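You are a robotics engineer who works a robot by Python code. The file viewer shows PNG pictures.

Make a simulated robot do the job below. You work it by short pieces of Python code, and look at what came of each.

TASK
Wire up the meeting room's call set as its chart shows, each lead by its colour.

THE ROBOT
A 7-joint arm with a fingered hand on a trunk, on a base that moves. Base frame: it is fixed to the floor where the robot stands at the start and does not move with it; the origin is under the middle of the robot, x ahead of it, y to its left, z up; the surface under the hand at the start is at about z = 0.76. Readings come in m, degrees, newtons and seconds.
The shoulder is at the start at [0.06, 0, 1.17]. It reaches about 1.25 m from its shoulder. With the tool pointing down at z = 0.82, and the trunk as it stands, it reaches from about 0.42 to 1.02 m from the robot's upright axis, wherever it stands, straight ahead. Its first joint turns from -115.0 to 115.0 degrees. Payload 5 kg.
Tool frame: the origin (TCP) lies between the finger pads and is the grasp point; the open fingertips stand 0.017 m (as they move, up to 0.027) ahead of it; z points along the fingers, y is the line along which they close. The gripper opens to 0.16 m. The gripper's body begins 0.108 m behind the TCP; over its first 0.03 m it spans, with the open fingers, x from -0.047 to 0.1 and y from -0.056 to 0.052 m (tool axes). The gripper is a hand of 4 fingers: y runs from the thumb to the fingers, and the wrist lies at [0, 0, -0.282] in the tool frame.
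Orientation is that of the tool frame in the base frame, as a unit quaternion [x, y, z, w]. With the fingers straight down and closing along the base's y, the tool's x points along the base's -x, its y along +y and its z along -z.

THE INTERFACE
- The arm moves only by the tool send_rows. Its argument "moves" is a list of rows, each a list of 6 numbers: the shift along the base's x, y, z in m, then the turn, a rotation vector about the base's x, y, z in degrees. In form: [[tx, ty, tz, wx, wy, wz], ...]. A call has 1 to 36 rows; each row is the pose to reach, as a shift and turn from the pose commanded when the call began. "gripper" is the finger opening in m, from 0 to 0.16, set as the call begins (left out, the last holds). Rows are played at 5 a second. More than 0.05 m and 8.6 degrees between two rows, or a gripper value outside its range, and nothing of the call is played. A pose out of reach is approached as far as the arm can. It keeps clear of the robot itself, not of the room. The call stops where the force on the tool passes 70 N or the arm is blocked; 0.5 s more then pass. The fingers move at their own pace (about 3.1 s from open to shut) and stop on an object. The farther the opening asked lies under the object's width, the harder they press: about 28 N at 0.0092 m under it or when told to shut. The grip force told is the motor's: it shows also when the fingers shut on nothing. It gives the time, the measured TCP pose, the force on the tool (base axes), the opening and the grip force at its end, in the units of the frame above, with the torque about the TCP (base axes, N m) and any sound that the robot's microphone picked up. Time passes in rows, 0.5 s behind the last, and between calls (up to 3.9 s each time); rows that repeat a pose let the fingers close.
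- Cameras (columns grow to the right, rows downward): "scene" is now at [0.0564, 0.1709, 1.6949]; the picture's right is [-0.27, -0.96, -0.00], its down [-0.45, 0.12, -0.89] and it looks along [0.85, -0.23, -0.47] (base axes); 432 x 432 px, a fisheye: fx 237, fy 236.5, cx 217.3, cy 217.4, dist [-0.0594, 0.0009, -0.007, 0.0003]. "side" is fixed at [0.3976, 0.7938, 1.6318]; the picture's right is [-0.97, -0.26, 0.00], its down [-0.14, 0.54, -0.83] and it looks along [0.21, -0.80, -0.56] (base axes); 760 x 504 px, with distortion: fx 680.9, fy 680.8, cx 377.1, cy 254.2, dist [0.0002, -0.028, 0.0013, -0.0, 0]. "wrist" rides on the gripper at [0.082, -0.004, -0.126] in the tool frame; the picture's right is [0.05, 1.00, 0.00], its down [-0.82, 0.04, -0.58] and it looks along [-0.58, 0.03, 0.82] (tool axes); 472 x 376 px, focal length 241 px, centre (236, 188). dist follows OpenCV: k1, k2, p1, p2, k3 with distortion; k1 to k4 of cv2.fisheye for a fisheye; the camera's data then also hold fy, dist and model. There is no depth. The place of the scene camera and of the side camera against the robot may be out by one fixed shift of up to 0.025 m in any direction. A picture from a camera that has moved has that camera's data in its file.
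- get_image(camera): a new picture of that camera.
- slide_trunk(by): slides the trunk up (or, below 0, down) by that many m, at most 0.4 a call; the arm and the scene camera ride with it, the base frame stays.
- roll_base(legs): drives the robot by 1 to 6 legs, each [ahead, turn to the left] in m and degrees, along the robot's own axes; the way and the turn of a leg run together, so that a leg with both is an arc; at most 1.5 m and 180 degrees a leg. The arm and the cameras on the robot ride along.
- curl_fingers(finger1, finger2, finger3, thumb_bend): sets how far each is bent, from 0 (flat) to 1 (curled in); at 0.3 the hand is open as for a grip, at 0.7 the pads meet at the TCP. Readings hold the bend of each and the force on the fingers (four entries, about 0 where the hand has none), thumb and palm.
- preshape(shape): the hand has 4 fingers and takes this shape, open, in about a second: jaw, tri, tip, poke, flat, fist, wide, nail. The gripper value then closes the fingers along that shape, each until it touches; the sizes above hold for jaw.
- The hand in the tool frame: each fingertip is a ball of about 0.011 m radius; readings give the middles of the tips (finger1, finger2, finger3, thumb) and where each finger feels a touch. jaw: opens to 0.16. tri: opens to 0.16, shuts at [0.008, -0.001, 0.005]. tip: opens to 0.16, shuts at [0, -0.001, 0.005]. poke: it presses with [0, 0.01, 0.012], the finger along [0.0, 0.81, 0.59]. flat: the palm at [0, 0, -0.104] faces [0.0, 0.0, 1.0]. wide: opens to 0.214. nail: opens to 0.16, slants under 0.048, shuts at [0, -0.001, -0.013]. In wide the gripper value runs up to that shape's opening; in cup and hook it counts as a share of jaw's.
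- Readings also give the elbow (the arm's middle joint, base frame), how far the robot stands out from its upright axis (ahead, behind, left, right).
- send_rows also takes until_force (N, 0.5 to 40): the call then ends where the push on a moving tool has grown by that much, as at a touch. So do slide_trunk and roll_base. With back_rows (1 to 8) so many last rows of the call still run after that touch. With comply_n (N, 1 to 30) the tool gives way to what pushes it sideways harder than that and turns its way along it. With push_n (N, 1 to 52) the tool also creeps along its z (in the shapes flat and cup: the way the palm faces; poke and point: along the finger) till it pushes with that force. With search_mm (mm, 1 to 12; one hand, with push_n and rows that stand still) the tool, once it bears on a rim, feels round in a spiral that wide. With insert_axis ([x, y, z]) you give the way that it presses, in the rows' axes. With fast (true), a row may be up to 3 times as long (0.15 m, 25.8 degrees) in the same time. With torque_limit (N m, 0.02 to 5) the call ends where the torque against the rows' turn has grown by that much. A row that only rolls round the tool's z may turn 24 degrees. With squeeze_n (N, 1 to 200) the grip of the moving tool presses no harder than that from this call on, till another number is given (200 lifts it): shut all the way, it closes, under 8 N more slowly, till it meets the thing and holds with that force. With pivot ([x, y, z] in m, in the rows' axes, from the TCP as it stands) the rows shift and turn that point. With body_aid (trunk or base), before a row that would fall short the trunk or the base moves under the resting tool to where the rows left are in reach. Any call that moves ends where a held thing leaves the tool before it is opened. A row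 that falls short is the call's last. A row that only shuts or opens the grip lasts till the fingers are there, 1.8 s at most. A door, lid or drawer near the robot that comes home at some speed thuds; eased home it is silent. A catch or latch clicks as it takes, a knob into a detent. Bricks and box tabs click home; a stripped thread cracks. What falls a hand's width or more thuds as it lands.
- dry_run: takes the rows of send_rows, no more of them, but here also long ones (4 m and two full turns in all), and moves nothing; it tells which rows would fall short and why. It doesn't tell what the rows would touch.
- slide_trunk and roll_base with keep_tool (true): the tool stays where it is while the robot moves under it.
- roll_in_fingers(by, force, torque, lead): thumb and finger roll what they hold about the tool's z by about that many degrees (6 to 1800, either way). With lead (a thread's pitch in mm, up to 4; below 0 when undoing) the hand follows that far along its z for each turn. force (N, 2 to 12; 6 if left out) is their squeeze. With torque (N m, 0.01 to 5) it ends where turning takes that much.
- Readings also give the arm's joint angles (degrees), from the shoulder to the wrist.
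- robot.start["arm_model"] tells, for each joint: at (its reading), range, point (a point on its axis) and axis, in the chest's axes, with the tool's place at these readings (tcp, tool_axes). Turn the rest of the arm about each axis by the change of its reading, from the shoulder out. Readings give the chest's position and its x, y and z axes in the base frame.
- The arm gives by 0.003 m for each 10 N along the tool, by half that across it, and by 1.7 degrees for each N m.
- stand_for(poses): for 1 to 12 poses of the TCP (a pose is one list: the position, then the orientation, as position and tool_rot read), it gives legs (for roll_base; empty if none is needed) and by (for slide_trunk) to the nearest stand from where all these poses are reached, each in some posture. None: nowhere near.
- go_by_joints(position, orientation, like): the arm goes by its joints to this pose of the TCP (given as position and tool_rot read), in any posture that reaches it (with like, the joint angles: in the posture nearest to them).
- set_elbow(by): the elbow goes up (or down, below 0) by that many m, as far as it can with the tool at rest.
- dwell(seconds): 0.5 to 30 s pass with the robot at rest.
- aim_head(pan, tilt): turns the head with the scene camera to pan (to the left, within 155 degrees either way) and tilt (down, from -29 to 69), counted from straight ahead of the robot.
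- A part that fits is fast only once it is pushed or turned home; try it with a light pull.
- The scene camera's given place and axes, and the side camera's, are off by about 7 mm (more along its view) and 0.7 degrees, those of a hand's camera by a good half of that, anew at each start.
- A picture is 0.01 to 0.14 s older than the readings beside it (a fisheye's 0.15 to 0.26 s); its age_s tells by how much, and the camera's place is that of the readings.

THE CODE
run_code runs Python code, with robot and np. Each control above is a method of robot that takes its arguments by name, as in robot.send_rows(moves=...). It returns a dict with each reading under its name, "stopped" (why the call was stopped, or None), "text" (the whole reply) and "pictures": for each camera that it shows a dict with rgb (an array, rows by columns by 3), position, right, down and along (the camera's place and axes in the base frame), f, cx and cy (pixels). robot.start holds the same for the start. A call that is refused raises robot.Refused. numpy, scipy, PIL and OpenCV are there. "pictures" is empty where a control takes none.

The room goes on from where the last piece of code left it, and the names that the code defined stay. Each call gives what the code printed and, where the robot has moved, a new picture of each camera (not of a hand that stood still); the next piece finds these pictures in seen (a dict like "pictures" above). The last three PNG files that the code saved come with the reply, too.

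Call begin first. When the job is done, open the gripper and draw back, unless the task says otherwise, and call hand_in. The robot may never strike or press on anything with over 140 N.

Request:
begin()

```text
The code runs in /workdir/runs/start0.
time: 0.0
position: [0.3459, -0.634, 1.1201]
tool_rot: [0.0, 1.0, 0.0, 0.001]
contact_force: [-0.1, 0.4, -0.1]
moment: [-0.02, -0.02, -0.01]
gripper_width: 0.1603
grasp_force: 0.1
shape: jaw
bend: [0.3, 0.3, 0.3, 0.3]
finger forces: [0.0, 0.1, 0.1, 0.0, 0.1, 0.0]
fingertips: [[0.0306, 0.0896, 0.0075], [0.0003, 0.0899, 0.0067], [-0.0294, 0.0898, 0.0079], [0.0, -0.0919, 0.004]]
joint angles: [82.7, 29.8, 23.7, 91.4, -13.0, 61.6, -145.6]
elbow: [0.1151, -0.2766, 1.5887]
trunk travel left (down, up): [-0.525, 0.465]
robot x, y, heading: [0.0024, -0.0019, 0.1]
stands out: [0.409, 0.31, 0.35, 0.742]
chest position: [-0.0002, -0.0004, 1.1692]
chest axes: [[1.0, 0.0, 0.0], [0.0, 1.0, 0.0002], [0.0, -0.0002, 1.0]]
head pan, tilt: [-15.4, 27.7]
at 0 s; pictures: scene, wrist, side
```

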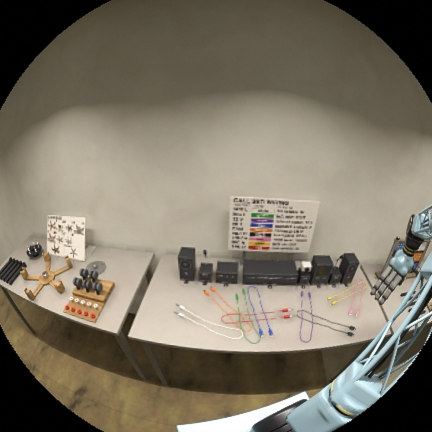

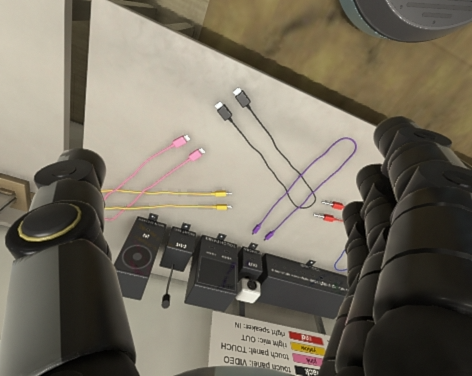

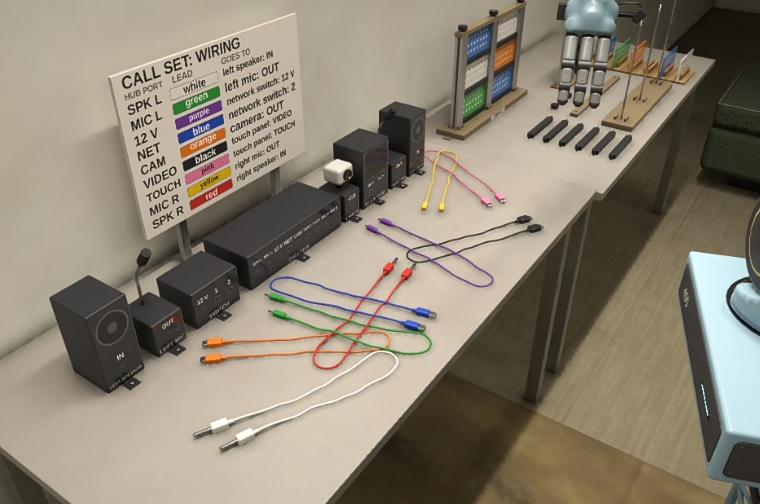

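```python
from PIL import Image
import cv2, json
print(robot.start.keys())
for k,v in robot.start.items():
    if k not in ('pictures','text'): print(k, v)
for c,p in robot.start['pictures'].items():
    print(c,{k:v for k,v in p.items() if k!='rgb'})
def save(rgb,name,crop=None,s=2):
    im=rgb
    if crop: im=im[crop[1]:crop[3],crop[0]:crop[2]]
    im=cv2.resize(im,None,fx=s,fy=s,interpolation=cv2.INTER_CUBIC)
    Image.fromarray(im).save(name)
P=robot.start['pictures']
save(P['side']['rgb'],'a.png',(30,0,430,400),3)
save(P['scene']['rgb'],'b.png',(150,180,400,360),5)
save(P['wrist']['rgb'],'c.png',None,3)
print([m for m in dir(robot) if not m.startswith('_')])
```

```text
dict_keys(['stopped', 'text', 'time', 'position', 'tool_rot', 'contact_force', 'moment', 'gripper_width', 'grasp_force', 'shape', 'bend', 'finger forces', 'fingertips', 'joint angles', 'elbow', 'trunk travel left (down, up)', 'robot x, y, heading', 'stands out', 'chest position', 'chest axes', 'head pan, tilt', 'pictures', 'arm_model'])
stopped None
time 0.0
position [0.3459, -0.634, 1.1201]
tool_rot [0.0, 1.0, 0.0, 0.001]
contact_force [-0.1, 0.4, -0.1]
moment [-0.02, -0.02, -0.01]
gripper_width 0.1603
grasp_force 0.1
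shape jaw
bend [0.3, 0.3, 0.3, 0.3]
finger forces [0.0, 0.1, 0.1, 0.0, 0.1, 0.0]
fingertips [[0.0306, 0.0896, 0.0075], [0.0003, 0.0899, 0.0067], [-0.0294, 0.0898, 0.0079], [0.0, -0.0919, 0.004]]
joint angles [82.7, 29.8, 23.7, 91.4, -13.0, 61.6, -145.6]
elbow [0.1151, -0.2766, 1.5887]
trunk travel left (down, up) [-0.525, 0.465]
robot x, y, heading [0.0024, -0.0019, 0.1]
stands out [0.409, 0.31, 0.35, 0.742]
chest position [-0.0002, -0.0004, 1.1692]
chest axes [[1.0, 0.0, 0.0], [0.0, 1.0, 0.0002], [0.0, -0.0002, 1.0]]
head pan, tilt [-15.4, 27.7]
arm_model {'at': [82.68, 29.77, 23.65, 91.36, -13.02, 61.59, -145.58], 'range': [[-112.0, 112.0], [-18.0, 155.0], [-147.0, 147.0], [2.0, 147.0], [-164.0, 164.0], [-115.0, 115.0], [-172.0, 172.0]], 'point': [[0.06, 0.0002, -0.0999], [0.06, 0.0002, 0.0001], [0.0694, -0.0735, 0.1301], [0.1131, -0.2774, 0.4138], [0.1897, -0.4065, 0.3807], [0.3456, -0.6339, 0.2319], [0.3457, -0.6339, 0.1619]], 'axis': [[0.0, -0.0002, -1.0], [0.9919, 0.1273, 0.0], [0.0632, -0.4924, 0.8681], [0.8642, 0.4621, 0.1992], [0.4976, -0.7257, -0.4751], [0.825, 0.5651, 0.0009], [0.0012, -0.0001, -1.0]], 'slides': [False, False, False, False, False, False, False], 'tcp': [0.3459, -0.6339, -0.0499], 'tool_axes': [[-1.0, 0.0002, -0.0012], [0.0002, 1.0, -0.0001], [0.0012, -0.0001, -1.0]]}
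scene {'position': array([0.0564, 0.1709, 1.6949]), 'right': array([-2.650e-01, -9.642e-01, -2.000e-04]), 'down': array([-0.4483,  0.1234, -0.8853]), 'along': array([ 0.8537, -0.2346, -0.465 ]), 'f': 237.0, 'cx': 217.3, 'cy': 217.4, 'fy': 236.5, 'dist': array([-0.0594,  0.0009, -0.007 ,  0.0003]), 'model': 'fisheye', 'age_s': 0.188}
wrist {'position': array([ 0.2629, -0.6391,  1.2439]), 'right': array([-5.100e-02,  9.987e-01, -8.000e-04]), 'down': array([0.8144, 0.0421, 0.5786]), 'along': array([ 0.5779,  0.0288, -0.8156]), 'f': 240.9, 'cx': 236.0, 'cy': 188.0, 'age_s': 0.033}
side {'position': array([0.3976, 0.7938, 1.6318]), 'right': array([-0.9667, -0.2558,  0.    ]), 'down': array([-0.1435,  0.5425, -0.8277]), 'along': array([ 0.2117, -0.8002, -0.5612]), 'f': 680.9, 'cx': 377.1, 'cy': 254.2, 'fy': 680.8, 'dist': array([ 0.0002, -0.028 ,  0.0013, -0.    ,  0.    ]), 'model': 'radial', 'age_s': 0.014}
['Refused', 'start']
at 0 s; pictures: a.png, b.png, c.png
```

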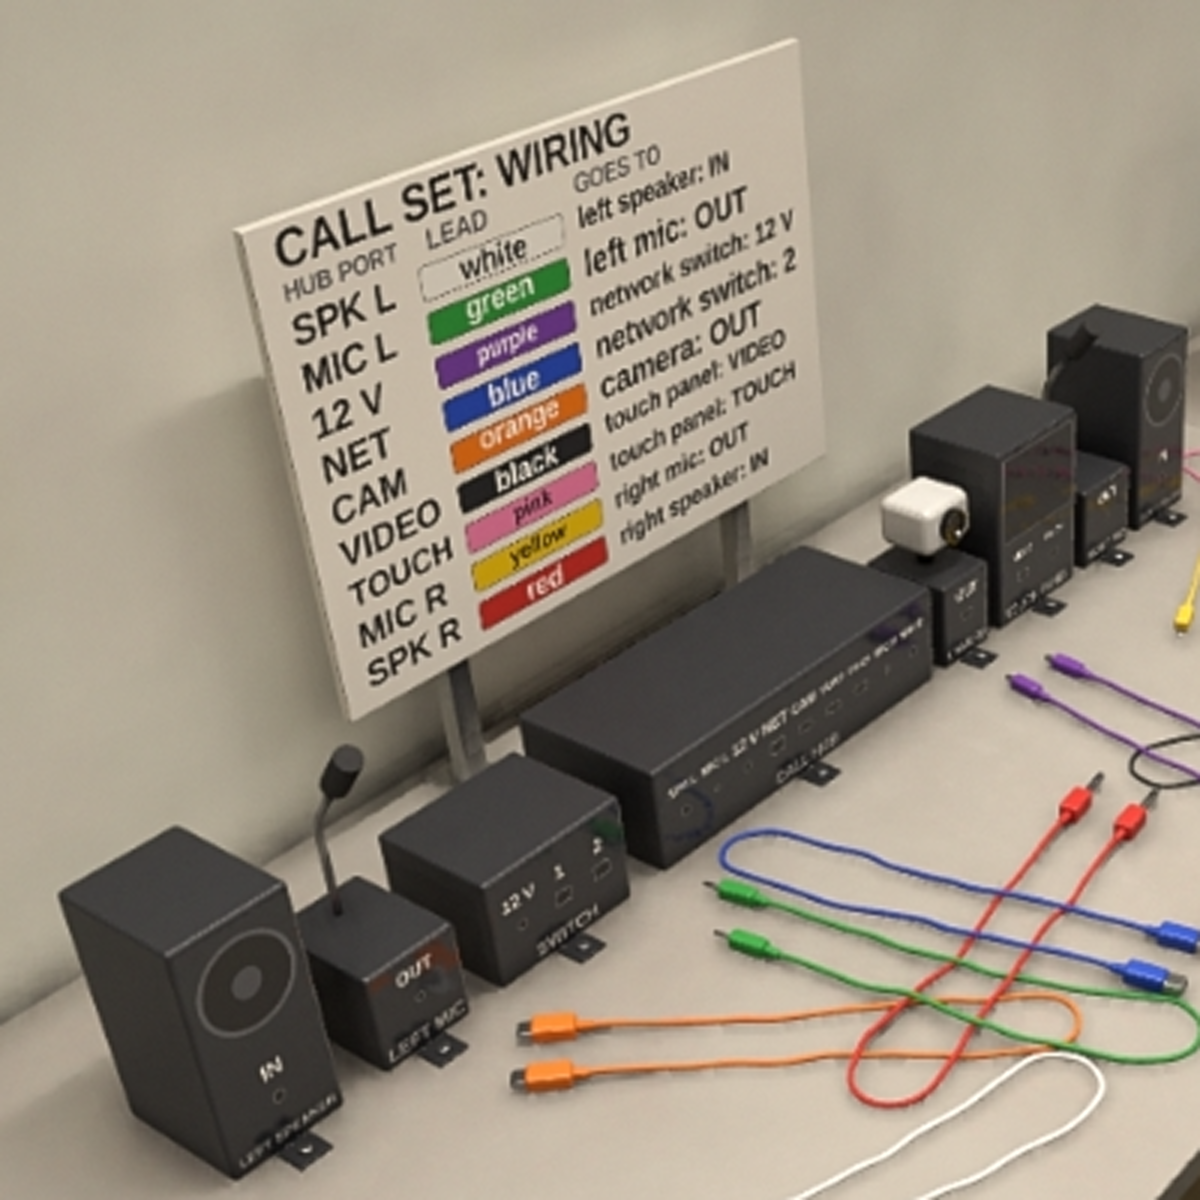

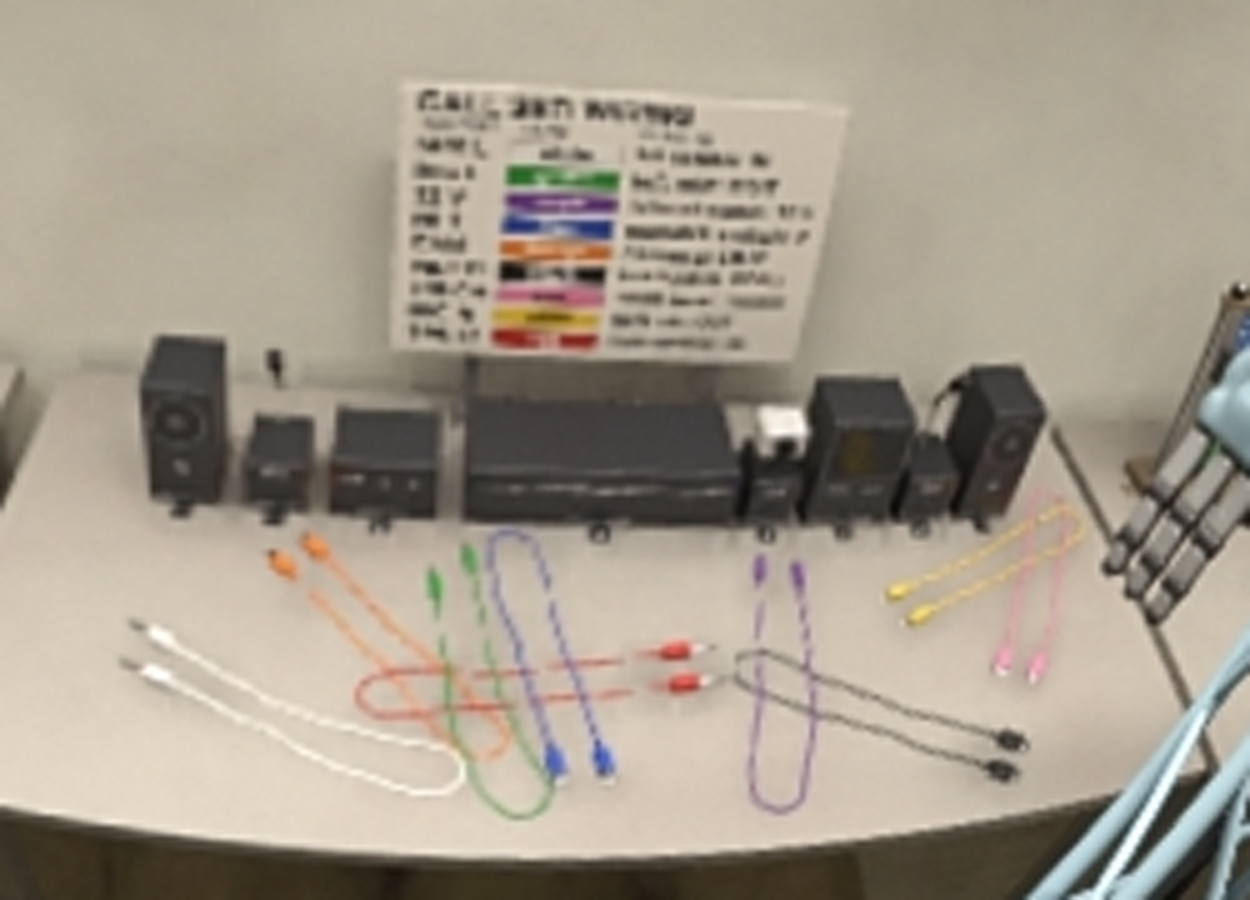

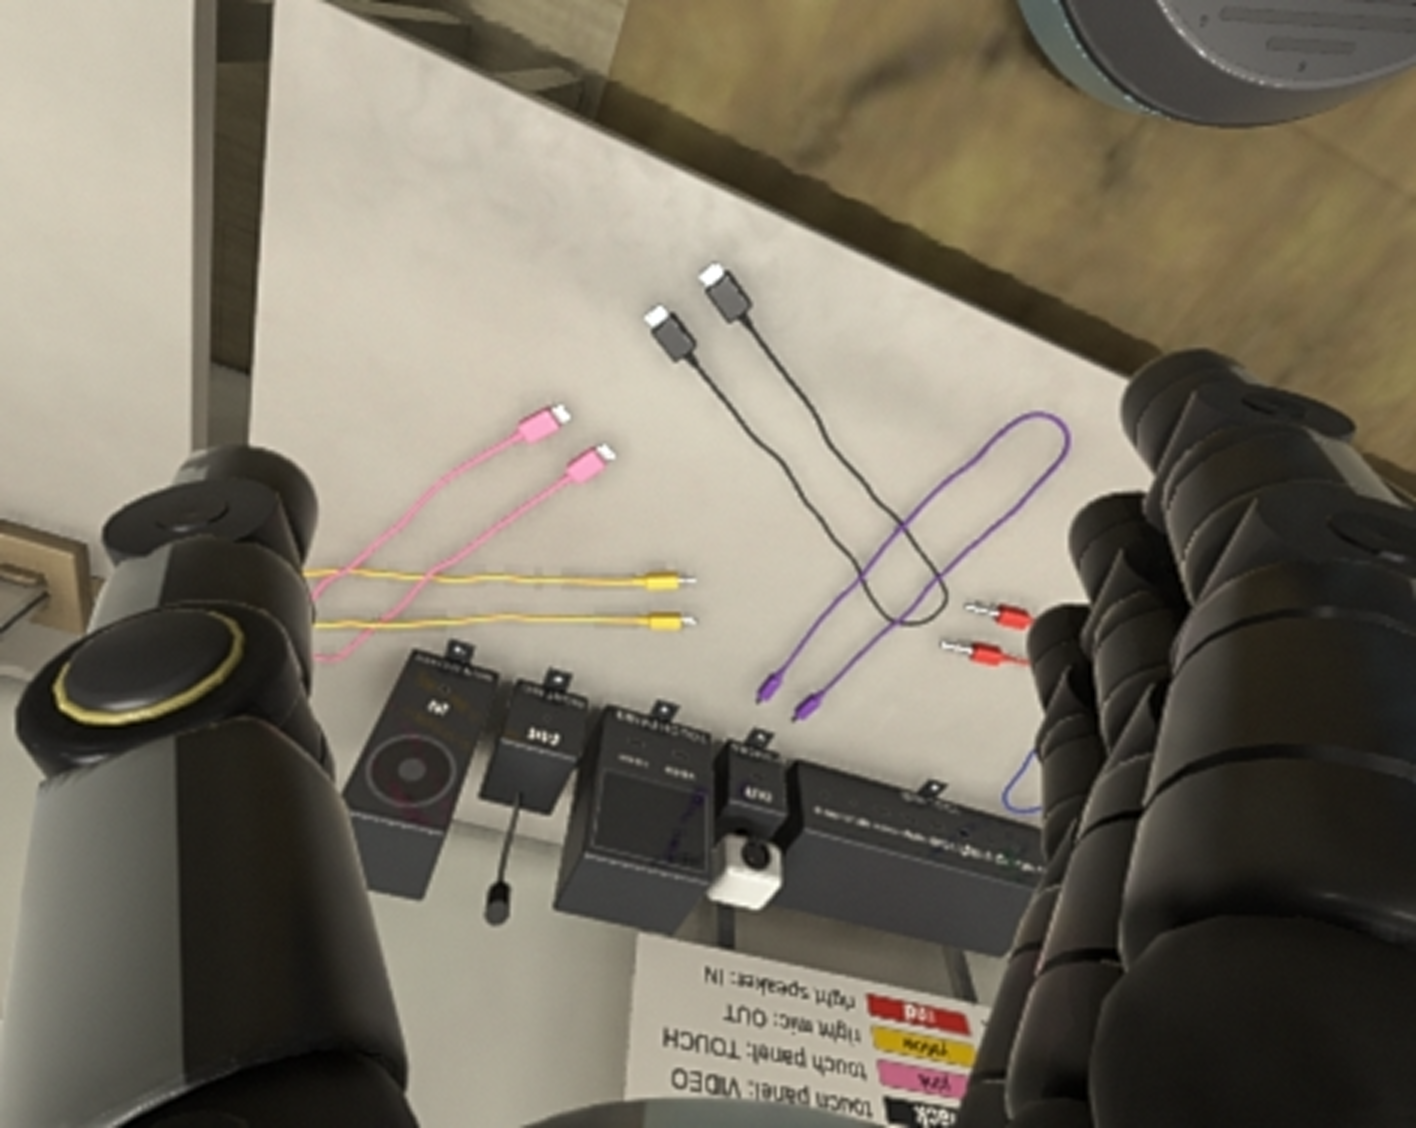

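```python
from scipy.spatial.transform import Rotation as Rot
def ray(p,u,v):
    fx=p['f']; fy=p.get('fy',fx)
    K=np.array([[fx,0,p['cx']],[0,fy,p['cy']],[0,0,1.]])
    pt=np.array([[[u,v]]],dtype=np.float64)
    m=p.get('model')
    if m=='fisheye': x,y=cv2.fisheye.undistortPoints(pt,K,np.array(p['dist'],float))[0,0]
    elif m=='radial': x,y=cv2.undistortPoints(pt,K,np.array(p['dist'],float))[0,0]
    else: x,y=(u-p['cx'])/fx,(v-p['cy'])/fy
    d=x*np.array(p['right'])+y*np.array(p['down'])+np.array(p['along'])
    return np.array(p['position']),d/np.linalg.norm(d)
def onz(p,u,v,z=0.76):
    o,d=ray(p,u,v); return o+d*(z-o[2])/d[2]
def proj(p,X):
    X=np.atleast_2d(np.array(X,float))
    Rm=np.array([p['right'],p['down'],p['along']])
    Xc=(X-np.array(p['position']))@Rm.T
    fx=p['f']; fy=p.get('fy',fx)
    K=np.array([[fx,0,p['cx']],[0,fy,p['cy']],[0,0,1.]])
    m=p.get('model')
    if m=='fisheye': uv=cv2.fisheye.projectPoints(Xc.reshape(-1,1,3),np.zeros(3),np.zeros(3),K,np.array(p['dist'],float))[0].reshape(-1,2)
    elif m=='radial': uv=cv2.projectPoints(Xc.reshape(-1,1,3),np.zeros(3),np.zeros(3),K,np.array(p['dist'],float))[0].reshape(-1,2)
    else: uv=np.c_[fx*Xc[:,0]/Xc[:,2]+p['cx'],fy*Xc[:,1]/Xc[:,2]+p['cy']]
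    return uv
def tri(rays):
    A=np.zeros((3,3));b=np.zeros(3)
    for o,d in rays:
        M=np.eye(3)-np.outer(d,d);A+=M;b+=M@o
    X=np.linalg.solve(A,b)
    return X,[float(np.linalg.norm(np.cross(X-o,d))) for o,d in rays]
np.set_printoptions(precision=4,suppress=True,linewidth=150)
def ortho(p,x0,x1,y0,y1,z=0.76,res=0.001):
    xs=np.arange(x1,x0,-res); ys=np.arange(y1,y0,-res)
    X,Y=np.meshgrid(xs,ys,indexing='ij')
    pts=np.c_[X.ravel(),Y.ravel(),np.full(X.size,z)]
    uv=proj(p,pts).astype(np.float32)
    im=cv2.remap(p['rgb'],uv[:,0].reshape(X.shape),uv[:,1].reshape(X.shape),cv2.INTER_CUBIC)
    im=np.ascontiguousarray(im)
    for x in np.arange(np.ceil(x0*10)/10,x1,0.1):
        r=int((x1-x)/res); cv2.line(im,(0,r),(12,r),(255,0,0),1); cv2.putText(im,'%.1f'%x,(14,r+4),0,0.45,(255,0,0),1)
    for y in np.arange(np.ceil(y0*10)/10,y1,0.1):
        c=int((y1-y)/res); cv2.line(im,(c,0),(c,12),(255,0,0),1); cv2.putText(im,'%.1f'%y,(c-12,26),0,0.45,(255,0,0),1)
    return im
Image.fromarray(ortho(P['side'],0.1,1.3,-1.0,0.6,res=0.0012)).save('a.png')
Image.fromarray(ortho(P['scene'],0.1,1.3,-1.0,0.6,res=0.0012)).save('b.png')
Image.fromarray(ortho(P['wrist'],0.1,1.3,-1.0,0.6,res=0.0012)).save('c.png')
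for nm,(s,w) in {'black1':((524,219),(223.5,111)),'black2':((535,228),(242,98)),'pink':((487,201),(196.5,154)),'purple':((385,222),(256.5,229))}.items():
    print(nm,tri([ray(P['side'],*s),ray(P['wrist'],*w)]))
```

```text
black1 (array([ 0.4132, -0.6563,  0.7803]), [0.0018208217552978967, 0.0018208217552978369])
black2 (array([ 0.3858, -0.6221,  0.7804]), [0.0005664621562552285, 0.0005664621562552434])
pink (array([ 0.5086, -0.7124,  0.7837]), [0.0035346348986917543, 0.0035346348986919234])
purple (array([ 0.7337, -0.5606,  0.7754]), [0.00406447216331874, 0.004064472163318688])
at 0 s; pictures: a.png, b.png, c.png
```

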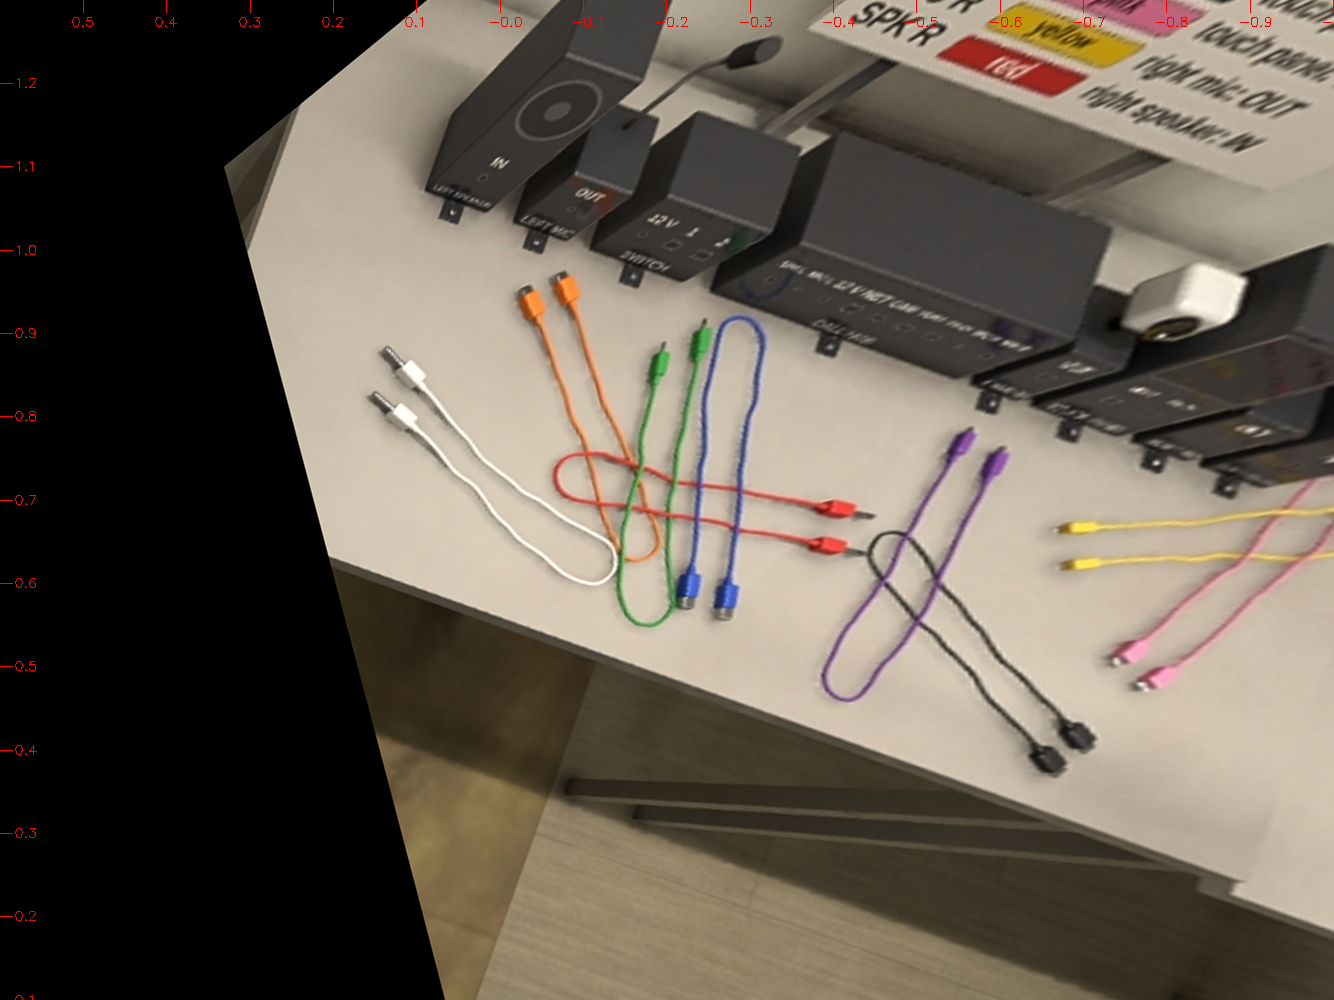

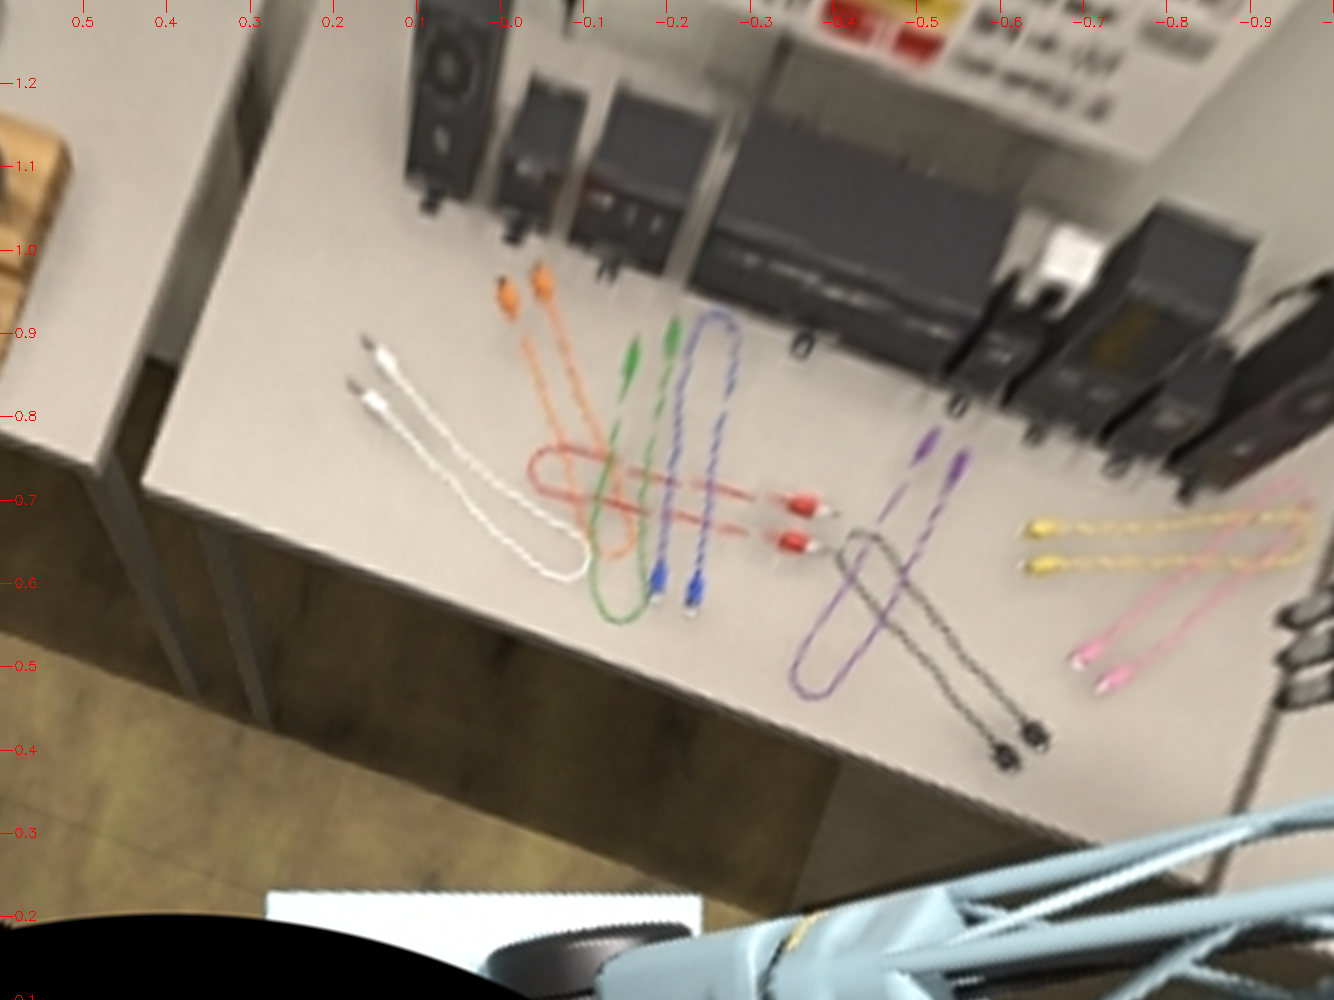

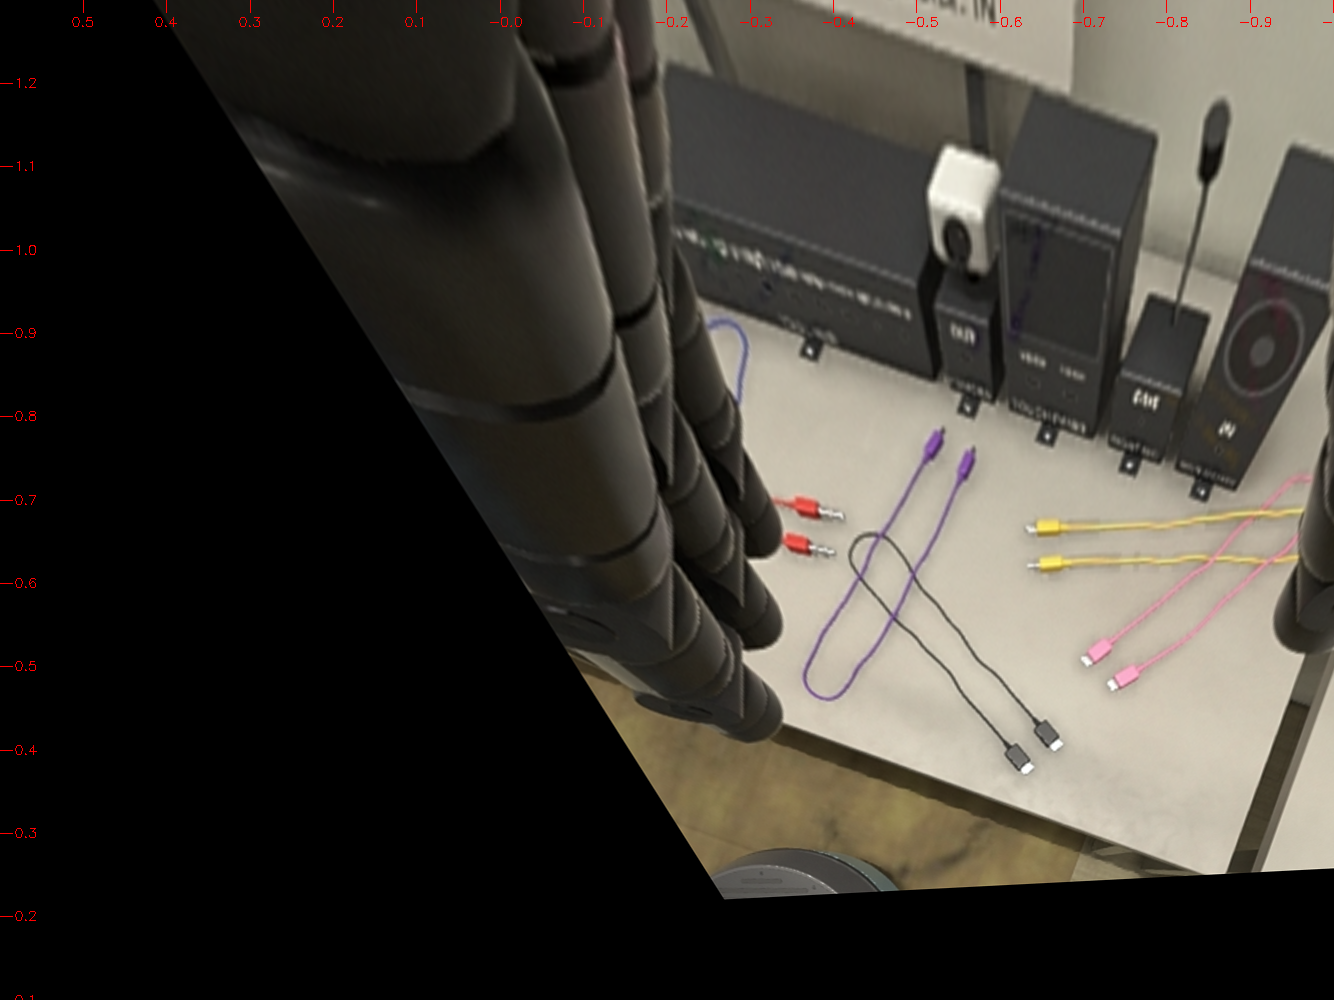

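```python
S={'r':robot.start}
def upd(r):
    S['r']=r; return r
def brief(r=None):
    r=r or S['r']
    print('t',r['time'],'stop',r['stopped'],'pos',r['position'],'F',r['contact_force'],'M',r['moment'],'w',r['gripper_width'],'gf',r['grasp_force'],'q',r['joint angles'])
r=upd(robot.roll_base(legs=[[0,-19.6],[0.10,0]]))
print(r['text'])
r=upd(robot.preshape(shape='nail'))
print(r['text'])
```

```text
time: 2.7
position: [0.2081, -0.748, 1.1212]
tool_rot: [0.171, 0.985, 0.0, 0.001]
contact_force: [-0.4, -0.3, -0.8]
moment: [0.03, -0.03, -0.04]
gripper_width: 0.1603
grasp_force: 0.1
shape: jaw
bend: [0.3, 0.3, 0.3, 0.3]
finger forces: [0.1, 0.0, 0.0, 0.0, 0.0, 0.0]
fingertips: [[0.0295, 0.0892, 0.0055], [0.0005, 0.0898, 0.007], [-0.0301, 0.0903, 0.0059], [0.0, -0.0919, 0.004]]
joint angles: [82.7, 29.8, 23.6, 91.4, -13.0, 61.6, -145.6]
elbow: [0.11, -0.3351, 1.5804]
trunk travel left (down, up): [-0.525, 0.465]
robot x, y, heading: [0.0941, -0.0344, -19.7]
stands out: [0.409, 0.31, 0.35, 0.742]
chest position: [0.0948, -0.0346, 1.1702]
chest axes: [[0.9413, -0.3376, 0.0002], [0.3376, 0.9413, 0.0002], [-0.0002, -0.0001, 1.0]]
head pan, tilt: [-15.4, 27.7]
time: 3.6
position: [0.2081, -0.7479, 1.1211]
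tool_rot: [0.171, 0.985, 0.0, 0.0]
contact_force: [0.3, 0.7, 0.4]
moment: [-0.02, 0.01, 0.0]
gripper_width: 0.1603
grasp_force: 0.1
shape: nail
bend: [0.04, 0.3, 0.04, 0.28]
finger forces: [0.1, 0.1, 0.0, 0.0, 0.0, 0.0]
fingertips: [[0.0306, 0.1202, -0.0117], [0.0005, 0.0898, 0.007], [-0.0307, 0.121, -0.011], [0.0005, -0.093, 0.0044]]
joint angles: [82.7, 29.8, 23.6, 91.4, -13.0, 61.6, -145.6]
elbow: [0.1058, -0.336, 1.5833]
trunk travel left (down, up): [-0.525, 0.465]
robot x, y, heading: [0.0938, -0.0342, -19.7]
stands out: [0.409, 0.31, 0.35, 0.743]
chest position: [0.0946, -0.0346, 1.1702]
chest axes: [[0.9413, -0.3377, 0.0], [0.3377, 0.9413, 0.0002], [0.0, -0.0002, 1.0]]
head pan, tilt: [-15.4, 27.7]
at 4 s; pictures: scene, wrist, side
```

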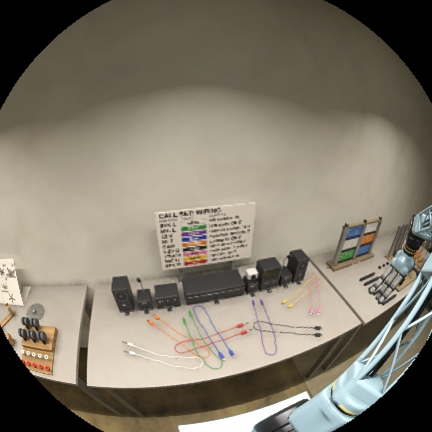

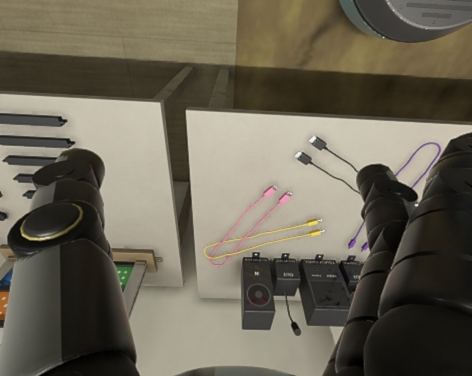

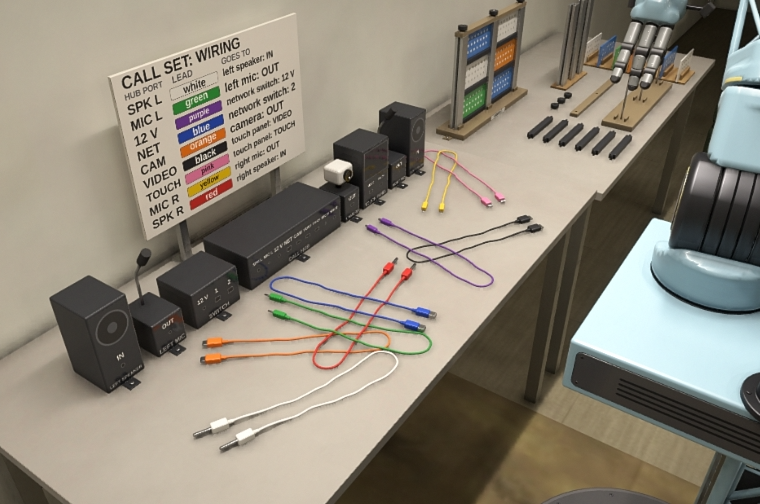

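```python
OW=np.array([0.094,-0.0343,0.]); RW=Rot.from_euler('z',-19.7,degrees=True)
def toW(p): return RW.inv().apply(np.array(p,float)-OW)
def toB(p): return RW.apply(np.array(p,float))+OW
def camW(p):
    q=dict(p); q['position']=toW(p['position'])
    for k in('right','down','along'): q[k]=RW.inv().apply(np.array(p[k],float))
    return q
R0=Rot.from_matrix(np.diag([-1.,1,-1]))
def ori(yaw=0,tilt=0,roll=0):
    return Rot.from_euler('z',yaw,degrees=True)*Rot.from_euler('x',roll,degrees=True)*Rot.from_euler('y',-tilt,degrees=True)*R0
def unori(R):
    a=(R*R0.inv()).as_euler('ZXY',degrees=True); return np.array([a[0],-a[2],a[1]])
def meas(r=None):
    r=r or S['r']; return toW(r['position']), RW.inv()*Rot.from_quat(r['tool_rot'])
def FW(r=None):
    r=r or S['r']; return RW.inv().apply(r['contact_force'])
def brief(r=None,tag=''):
    r=r or S['r']; p,R=meas(r)
    print(tag,'t',r['time'],'stop',r['stopped'],'p',p,'ytr',unori(R).round(1),'F',FW(r).round(1),'M',RW.inv().apply(r['moment']).round(2),'w',r['gripper_width'],'gf',r['grasp_force'])
S['cmd']=meas()
def mkrows(way,step=0.04,astep=7.5):
    p0,Rc=S['cmd']; rows=[]; poses=[]; pp,Rp=p0,Rc
    for p,R in way:
        p=np.array(p,float); rv=(R*Rp.inv()).as_rotvec()
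        n=max(1,int(np.ceil(np.linalg.norm(p-pp)/step-1e-6)),int(np.ceil(np.degrees(np.linalg.norm(rv))/astep-1e-6)))
        for i in range(1,n+1):
            poses.append((pp+(p-pp)*i/n,Rot.from_rotvec(rv*i/n)*Rp))
        pp,Rp=p,R
    return poses
def rel(poses):
    p0,Rc=S['cmd']
    return [list(map(float,np.r_[RW.apply(p-p0),RW.apply((R*Rc.inv()).as_rotvec(degrees=True))])) for p,R in poses]
def path(way,step=0.04,astep=7.5,hold=0,quiet=False,**kw):
    poses=mkrows(way,step,astep); poses+= [poses[-1]]*hold
    while poses:
        ch,poses=poses[:36],poses[36:]
        r=upd(robot.send_rows(moves=rel(ch),**kw))
        if r['stopped'] or 'push_n' in kw or 'comply_n' in kw:
            S['cmd']=meas(); break
        S['cmd']=ch[-1]
    if not quiet or r['stopped']: brief()
    return r
def go(p=None,R=None,**kw):
    if p is None: p=S['cmd'][0]
    if R is None: R=S['cmd'][1]
    return path([(p,R)],**kw)
def dry(way):
    poses=mkrows(way,0.15,30)
    return robot.dry_run(moves=rel(poses))['text']
print(S['cmd'][0],unori(S['cmd'][1]))
print(dry([((0.6,-0.4,1.1),ori(0,10)),((0.68,0,1.05),ori(0,20))]))
r=path([((0.6,-0.4,1.1),ori(0,10)),((0.68,0,1.05),ori(0,20))])
print(r['text'])
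```

```text
[ 0.348  -0.6334  1.1211] [ 0.0028 -0.      0.    ]
every row is in reach
fingertips at the last pose, as now bent (base frame): [[0.744, -0.139, 1.049], [0.766, -0.18, 1.043], [0.797, -0.158, 1.069], [0.703, -0.352, 1.045]]
 t 8.1 stop None p [0.6792 0.0002 1.0494] ytr [-0.3 19.9 -0.2] F [ 0.5  0.2 -0.5] M [-0.02 -0.02  0.02] w 0.1603 gf 0.1
time: 8.1
position: [0.7335, -0.2631, 1.0494]
tool_rot: [0.171, 0.97, -0.032, 0.17]
contact_force: [0.5, 0.0, -0.5]
moment: [-0.03, -0.01, 0.02]
gripper_width: 0.1603
grasp_force: 0.1
shape: nail
bend: [0.01, 0.3, 0.01, 0.3]
finger forces: [0.0, 0.0, 0.1, 0.1, 0.0, 0.0]
fingertips: [[0.0301, 0.1249, -0.0151], [0.0005, 0.0898, 0.007], [-0.0299, 0.1256, -0.0149], [0.0005, -0.093, 0.0044]]
joint angles: [20.2, 18.4, 23.3, 122.2, -20.7, 22.1, -71.1]
elbow: [0.3124, -0.1662, 1.6301]
joints allow a turn about the tool's z of: [320.0, -140.0]
trunk travel left (down, up): [-0.525, 0.465]
robot x, y, heading: [0.0938, -0.0342, -19.7]
stands out: [0.716, 0.31, 0.35, 0.35]
chest position: [0.0946, -0.0343, 1.1702]
chest axes: [[0.9412, -0.3378, 0.0001], [0.3378, 0.9412, 0.0], [-0.0001, 0.0, 1.0]]
head pan, tilt: [-15.4, 27.7]
at 8 s; pictures: scene, wrist, side
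```

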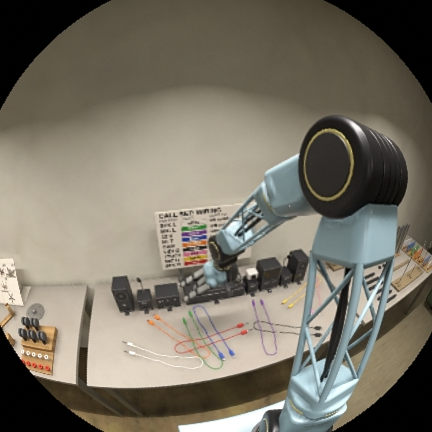

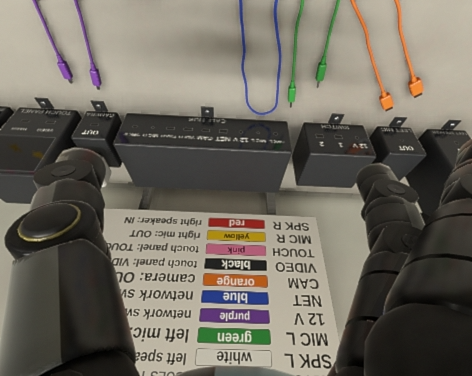

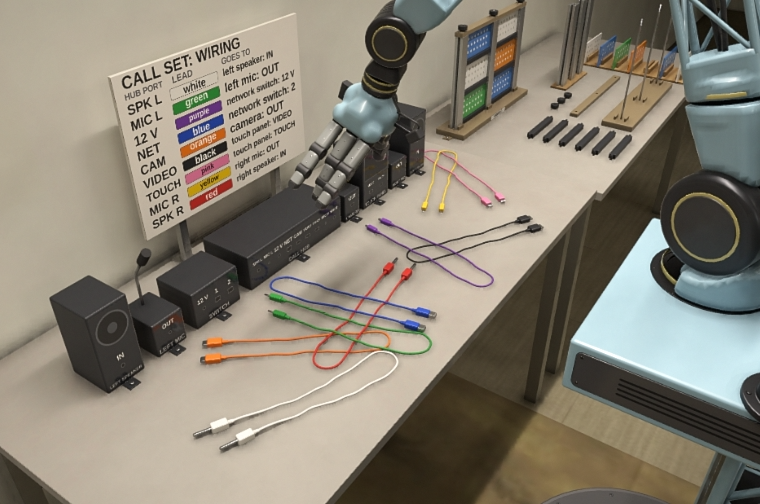

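```python
def wr(p=None):
    return camW(robot.get_image(camera='wrist')['pictures']['wrist'])
def getp(c):
    return camW(robot.get_image(camera=c)['pictures'][c])
def grip(w,n=3,**kw):
    r=upd(robot.send_rows(moves=[[0,0,0,0,0,0]]*n,gripper=w,**kw)); return r
def show(p,name,crop=None,s=3,flip=True):
    im=p['rgb']
    if crop: im=im[crop[1]:crop[3],crop[0]:crop[2]]
    im=cv2.resize(im,None,fx=s,fy=s,interpolation=cv2.INTER_CUBIC)
    if flip: im=im[::-1,::-1]
    Image.fromarray(np.ascontiguousarray(im)).save(name)
go((0.62,0.1,0.95),ori(0,20))
ims=[]
for sh in ('tip','nail'):
    robot.preshape(shape=sh)
    for w in (0.05,0.04,0.03,0.022,0.015,0.01):
        r=grip(w,6); print(sh,w,r['gripper_width'],r['bend'],r['fingertips'])
        if w in(0.03,0.015): ims.append(wr()['rgb'][::-1,::-1])
im=np.vstack([np.hstack(ims[:2]),np.hstack(ims[2:])])
save(im,'a.png',None,1.6)
```

```text
t 9.3 stop None p [0.6175 0.1013 0.9496] ytr [-0.2 20.  -0.2] F [-0.5 -0.5 -0.1] M [ 0.04 -0.04 -0.03] w 0.1603 gf 0.0
tip 0.05 0.0504 [0.01, 0.58, 0.01, 0.57] [[0.0301, 0.1249, -0.0151], [0.0, 0.0348, 0.0061], [-0.0299, 0.1256, -0.0149], [-0.0009, -0.038, 0.0039]]
tip 0.04 0.0399 [0.01, 0.6, 0.01, 0.6] [[0.0301, 0.1249, -0.0151], [-0.0007, 0.0302, 0.0058], [-0.0299, 0.1256, -0.0149], [0.0004, -0.0333, 0.004]]
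tip 0.03 0.0308 [0.02, 0.63, 0.02, 0.62] [[0.0308, 0.1237, -0.0156], [-0.0006, 0.0246, 0.0055], [-0.0299, 0.1238, -0.0148], [-0.0001, -0.0273, 0.0042]]
tip 0.022 0.0233 [0.02, 0.65, 0.02, 0.64] [[0.0302, 0.1226, -0.0124], [0.0007, 0.0216, 0.0063], [-0.0291, 0.122, -0.0128], [0.0003, -0.0235, 0.0036]]
tip 0.015 0.0157 [0.03, 0.67, 0.02, 0.66] [[0.0297, 0.1221, -0.0114], [-0.0011, 0.0177, 0.0059], [-0.03, 0.1239, -0.0147], [-0.0002, -0.0207, 0.0043]]
tip 0.01 0.0099 [0.02, 0.68, 0.01, 0.67] [[0.0297, 0.1243, -0.0142], [0.0004, 0.0145, 0.0059], [-0.0297, 0.1246, -0.015], [-0.0002, -0.0181, 0.0037]]
nail 0.05 0.0497 [0.03, 0.61, 0.01, 0.45] [[0.0303, 0.1223, -0.0127], [0.0002, 0.0349, -0.0111], [-0.0297, 0.1246, -0.015], [-0.0002, -0.0378, -0.012]]
nail 0.04 0.0394 [0.03, 0.65, 0.02, 0.5] [[0.0304, 0.1228, -0.0129], [-0.0001, 0.0298, -0.012], [-0.0301, 0.124, -0.0149], [-0.0005, -0.033, -0.0142]]
nail 0.03 0.0295 [0.01, 0.68, 0.01, 0.52] [[0.0301, 0.1252, -0.0151], [-0.0002, 0.0244, -0.0115], [-0.0303, 0.1249, -0.0152], [0.0003, -0.0272, -0.0137]]
nail 0.022 0.0211 [0.02, 0.7, 0.02, 0.55] [[0.0298, 0.1228, -0.0131], [-0.0003, 0.0213, -0.0109], [-0.0295, 0.1237, -0.0126], [0.0001, -0.0238, -0.0137]]
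nail 0.015 0.0146 [0.03, 0.72, 0.03, 0.57] [[0.0296, 0.1224, -0.012], [0.0, 0.0181, -0.0124], [-0.0296, 0.1215, -0.0123], [-0.0002, -0.0203, -0.0142]]
nail 0.01 0.0086 [0.01, 0.73, 0.01, 0.59] [[0.0302, 0.1254, -0.0151], [-0.0001, 0.0144, -0.012], [-0.03, 0.1248, -0.0146], [0.0003, -0.0169, -0.0138]]
at 38 s; pictures: scene, wrist, side, a.png
```

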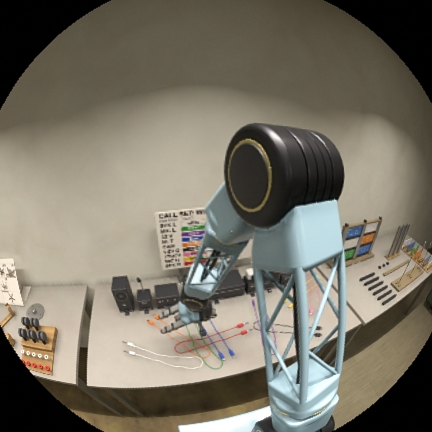

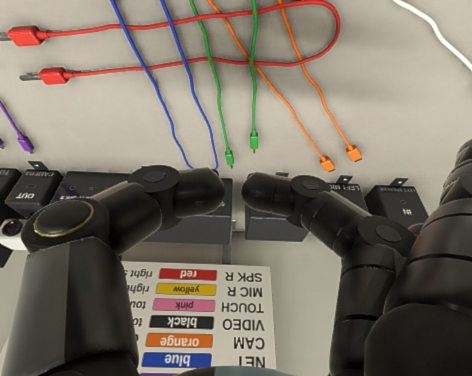

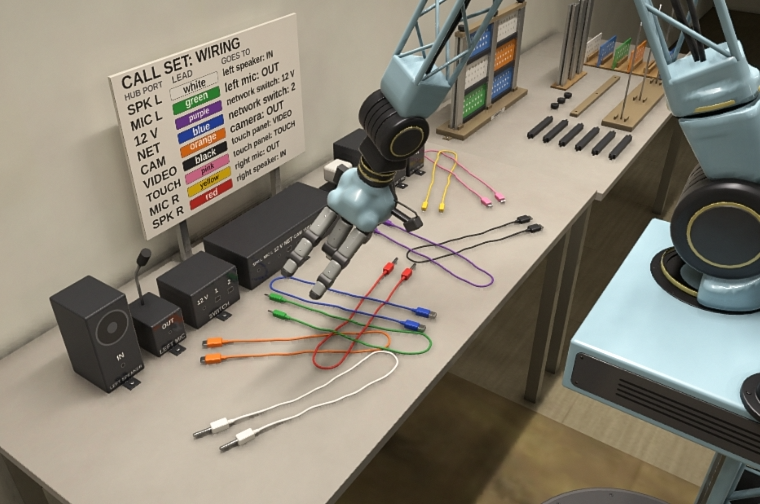

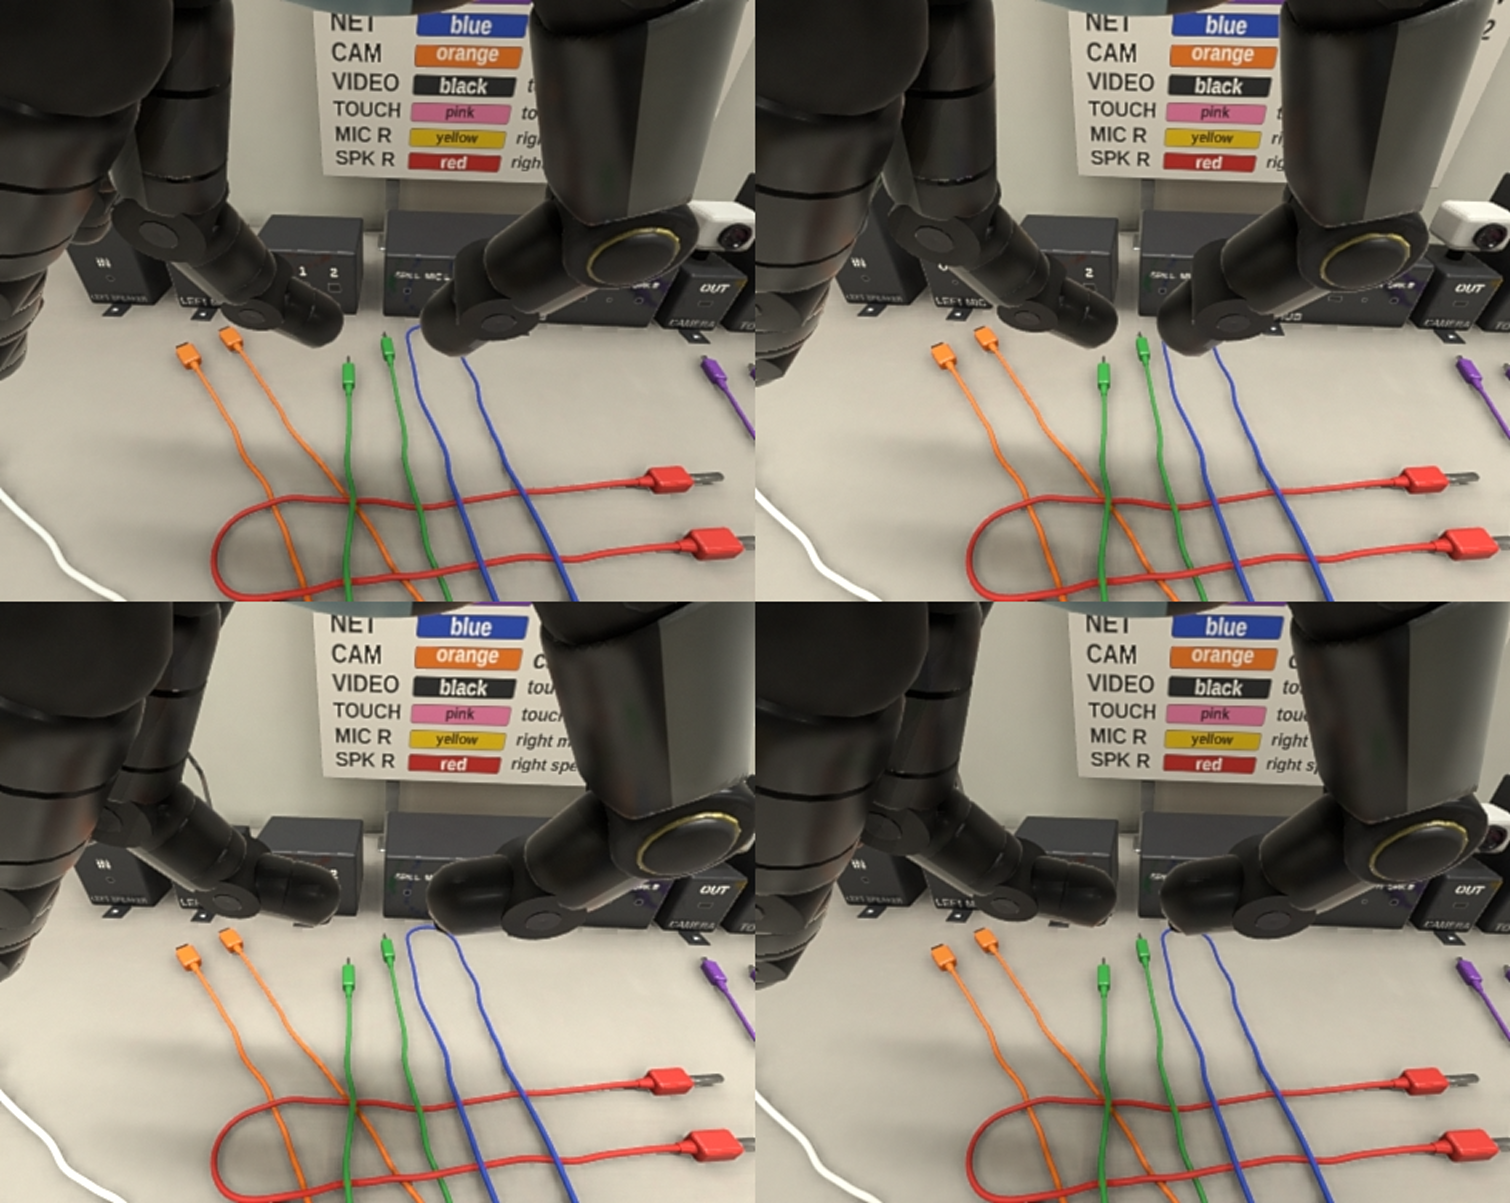

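```python
import pickle
robot.preshape(shape='tip'); grip(0.16,3)
DB=[]
def snap(tag=''):
    r=upd(robot.dwell(seconds=0.5))
    p=wr(); p['tcp']=meas(r); p['cmd']=S['cmd']; p['tag']=tag; p['w']=r['gripper_width']; p['tips']=r['fingertips']; DB.append(p); return p
for l in (0.42,0.28,0.14,0.0,-0.14,-0.28,-0.42,-0.56):
    go((0.66,l,0.90),ori(0,0),quiet=True); p=snap('top'); brief()
Image.fromarray(ortho(DB[1],0.4,1.0,-0.1,0.6,res=0.0007)).save('a.png')
Image.fromarray(ortho(DB[3],0.4,1.0,-0.35,0.35,res=0.0007)).save('b.png')
Image.fromarray(ortho(DB[6],0.4,1.0,-0.75,-0.05,res=0.0007)).save('c.png')
```

```text
t 42.2 stop None p [0.6605 0.42   0.8985] ytr [-0.1  0.1 -0.1] F [-0.6  1.2  0.5] M [-0.   -0.02  0.  ] w 0.16 gf 0.1
 t 43.9 stop None p [0.6598 0.2794 0.9003] ytr [-0.2  0.  -0.1] F [-0.3 -0.6  0.5] M [-0.05  0.01 -0.03] w 0.16 gf 0.1
 t 45.6 stop None p [0.6594 0.1387 0.9001] ytr [-0.2  0.  -0.1] F [ 0.1 -0.2 -0.3] M [-0.01 -0.03 -0.02] w 0.16 gf 0.0
 t 47.3 stop None p [ 0.6566 -0.      0.8988] ytr [-0.1  0.  -0.1] F [ 0.4 -0.2  0.2] M [-0.01 -0.03 -0.03] w 0.16 gf 0.0
 t 49.0 stop None p [ 0.6579 -0.142   0.9002] ytr [-0.1  0.  -0.1] F [ 0.6 -0.4  0.4] M [-0.02 -0.01  0.02] w 0.16 gf 0.1
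 t 50.7 stop None p [ 0.6575 -0.2814  0.8991] ytr [-0.1  0.  -0.1] F [ 0.6  0.6 -0.8] M [ 0.03  0.01 -0.02] w 0.16 gf 0.1
 t 52.4 stop None p [ 0.6579 -0.4198  0.898 ] ytr [-0.1  0.  -0.1] F [-0.3  0.4 -0.3] M [0.   0.02 0.01] w 0.16 gf 0.0
 t 54.1 stop None p [ 0.6576 -0.5614  0.8987] ytr [-0.1  0.  -0.1] F [-0.2 -0.2 -0.6] M [-0.01  0.03 -0.04] w 0.16 gf 0.0
at 54 s; pictures: scene, wrist, side, a.png, b.png, c.png
```

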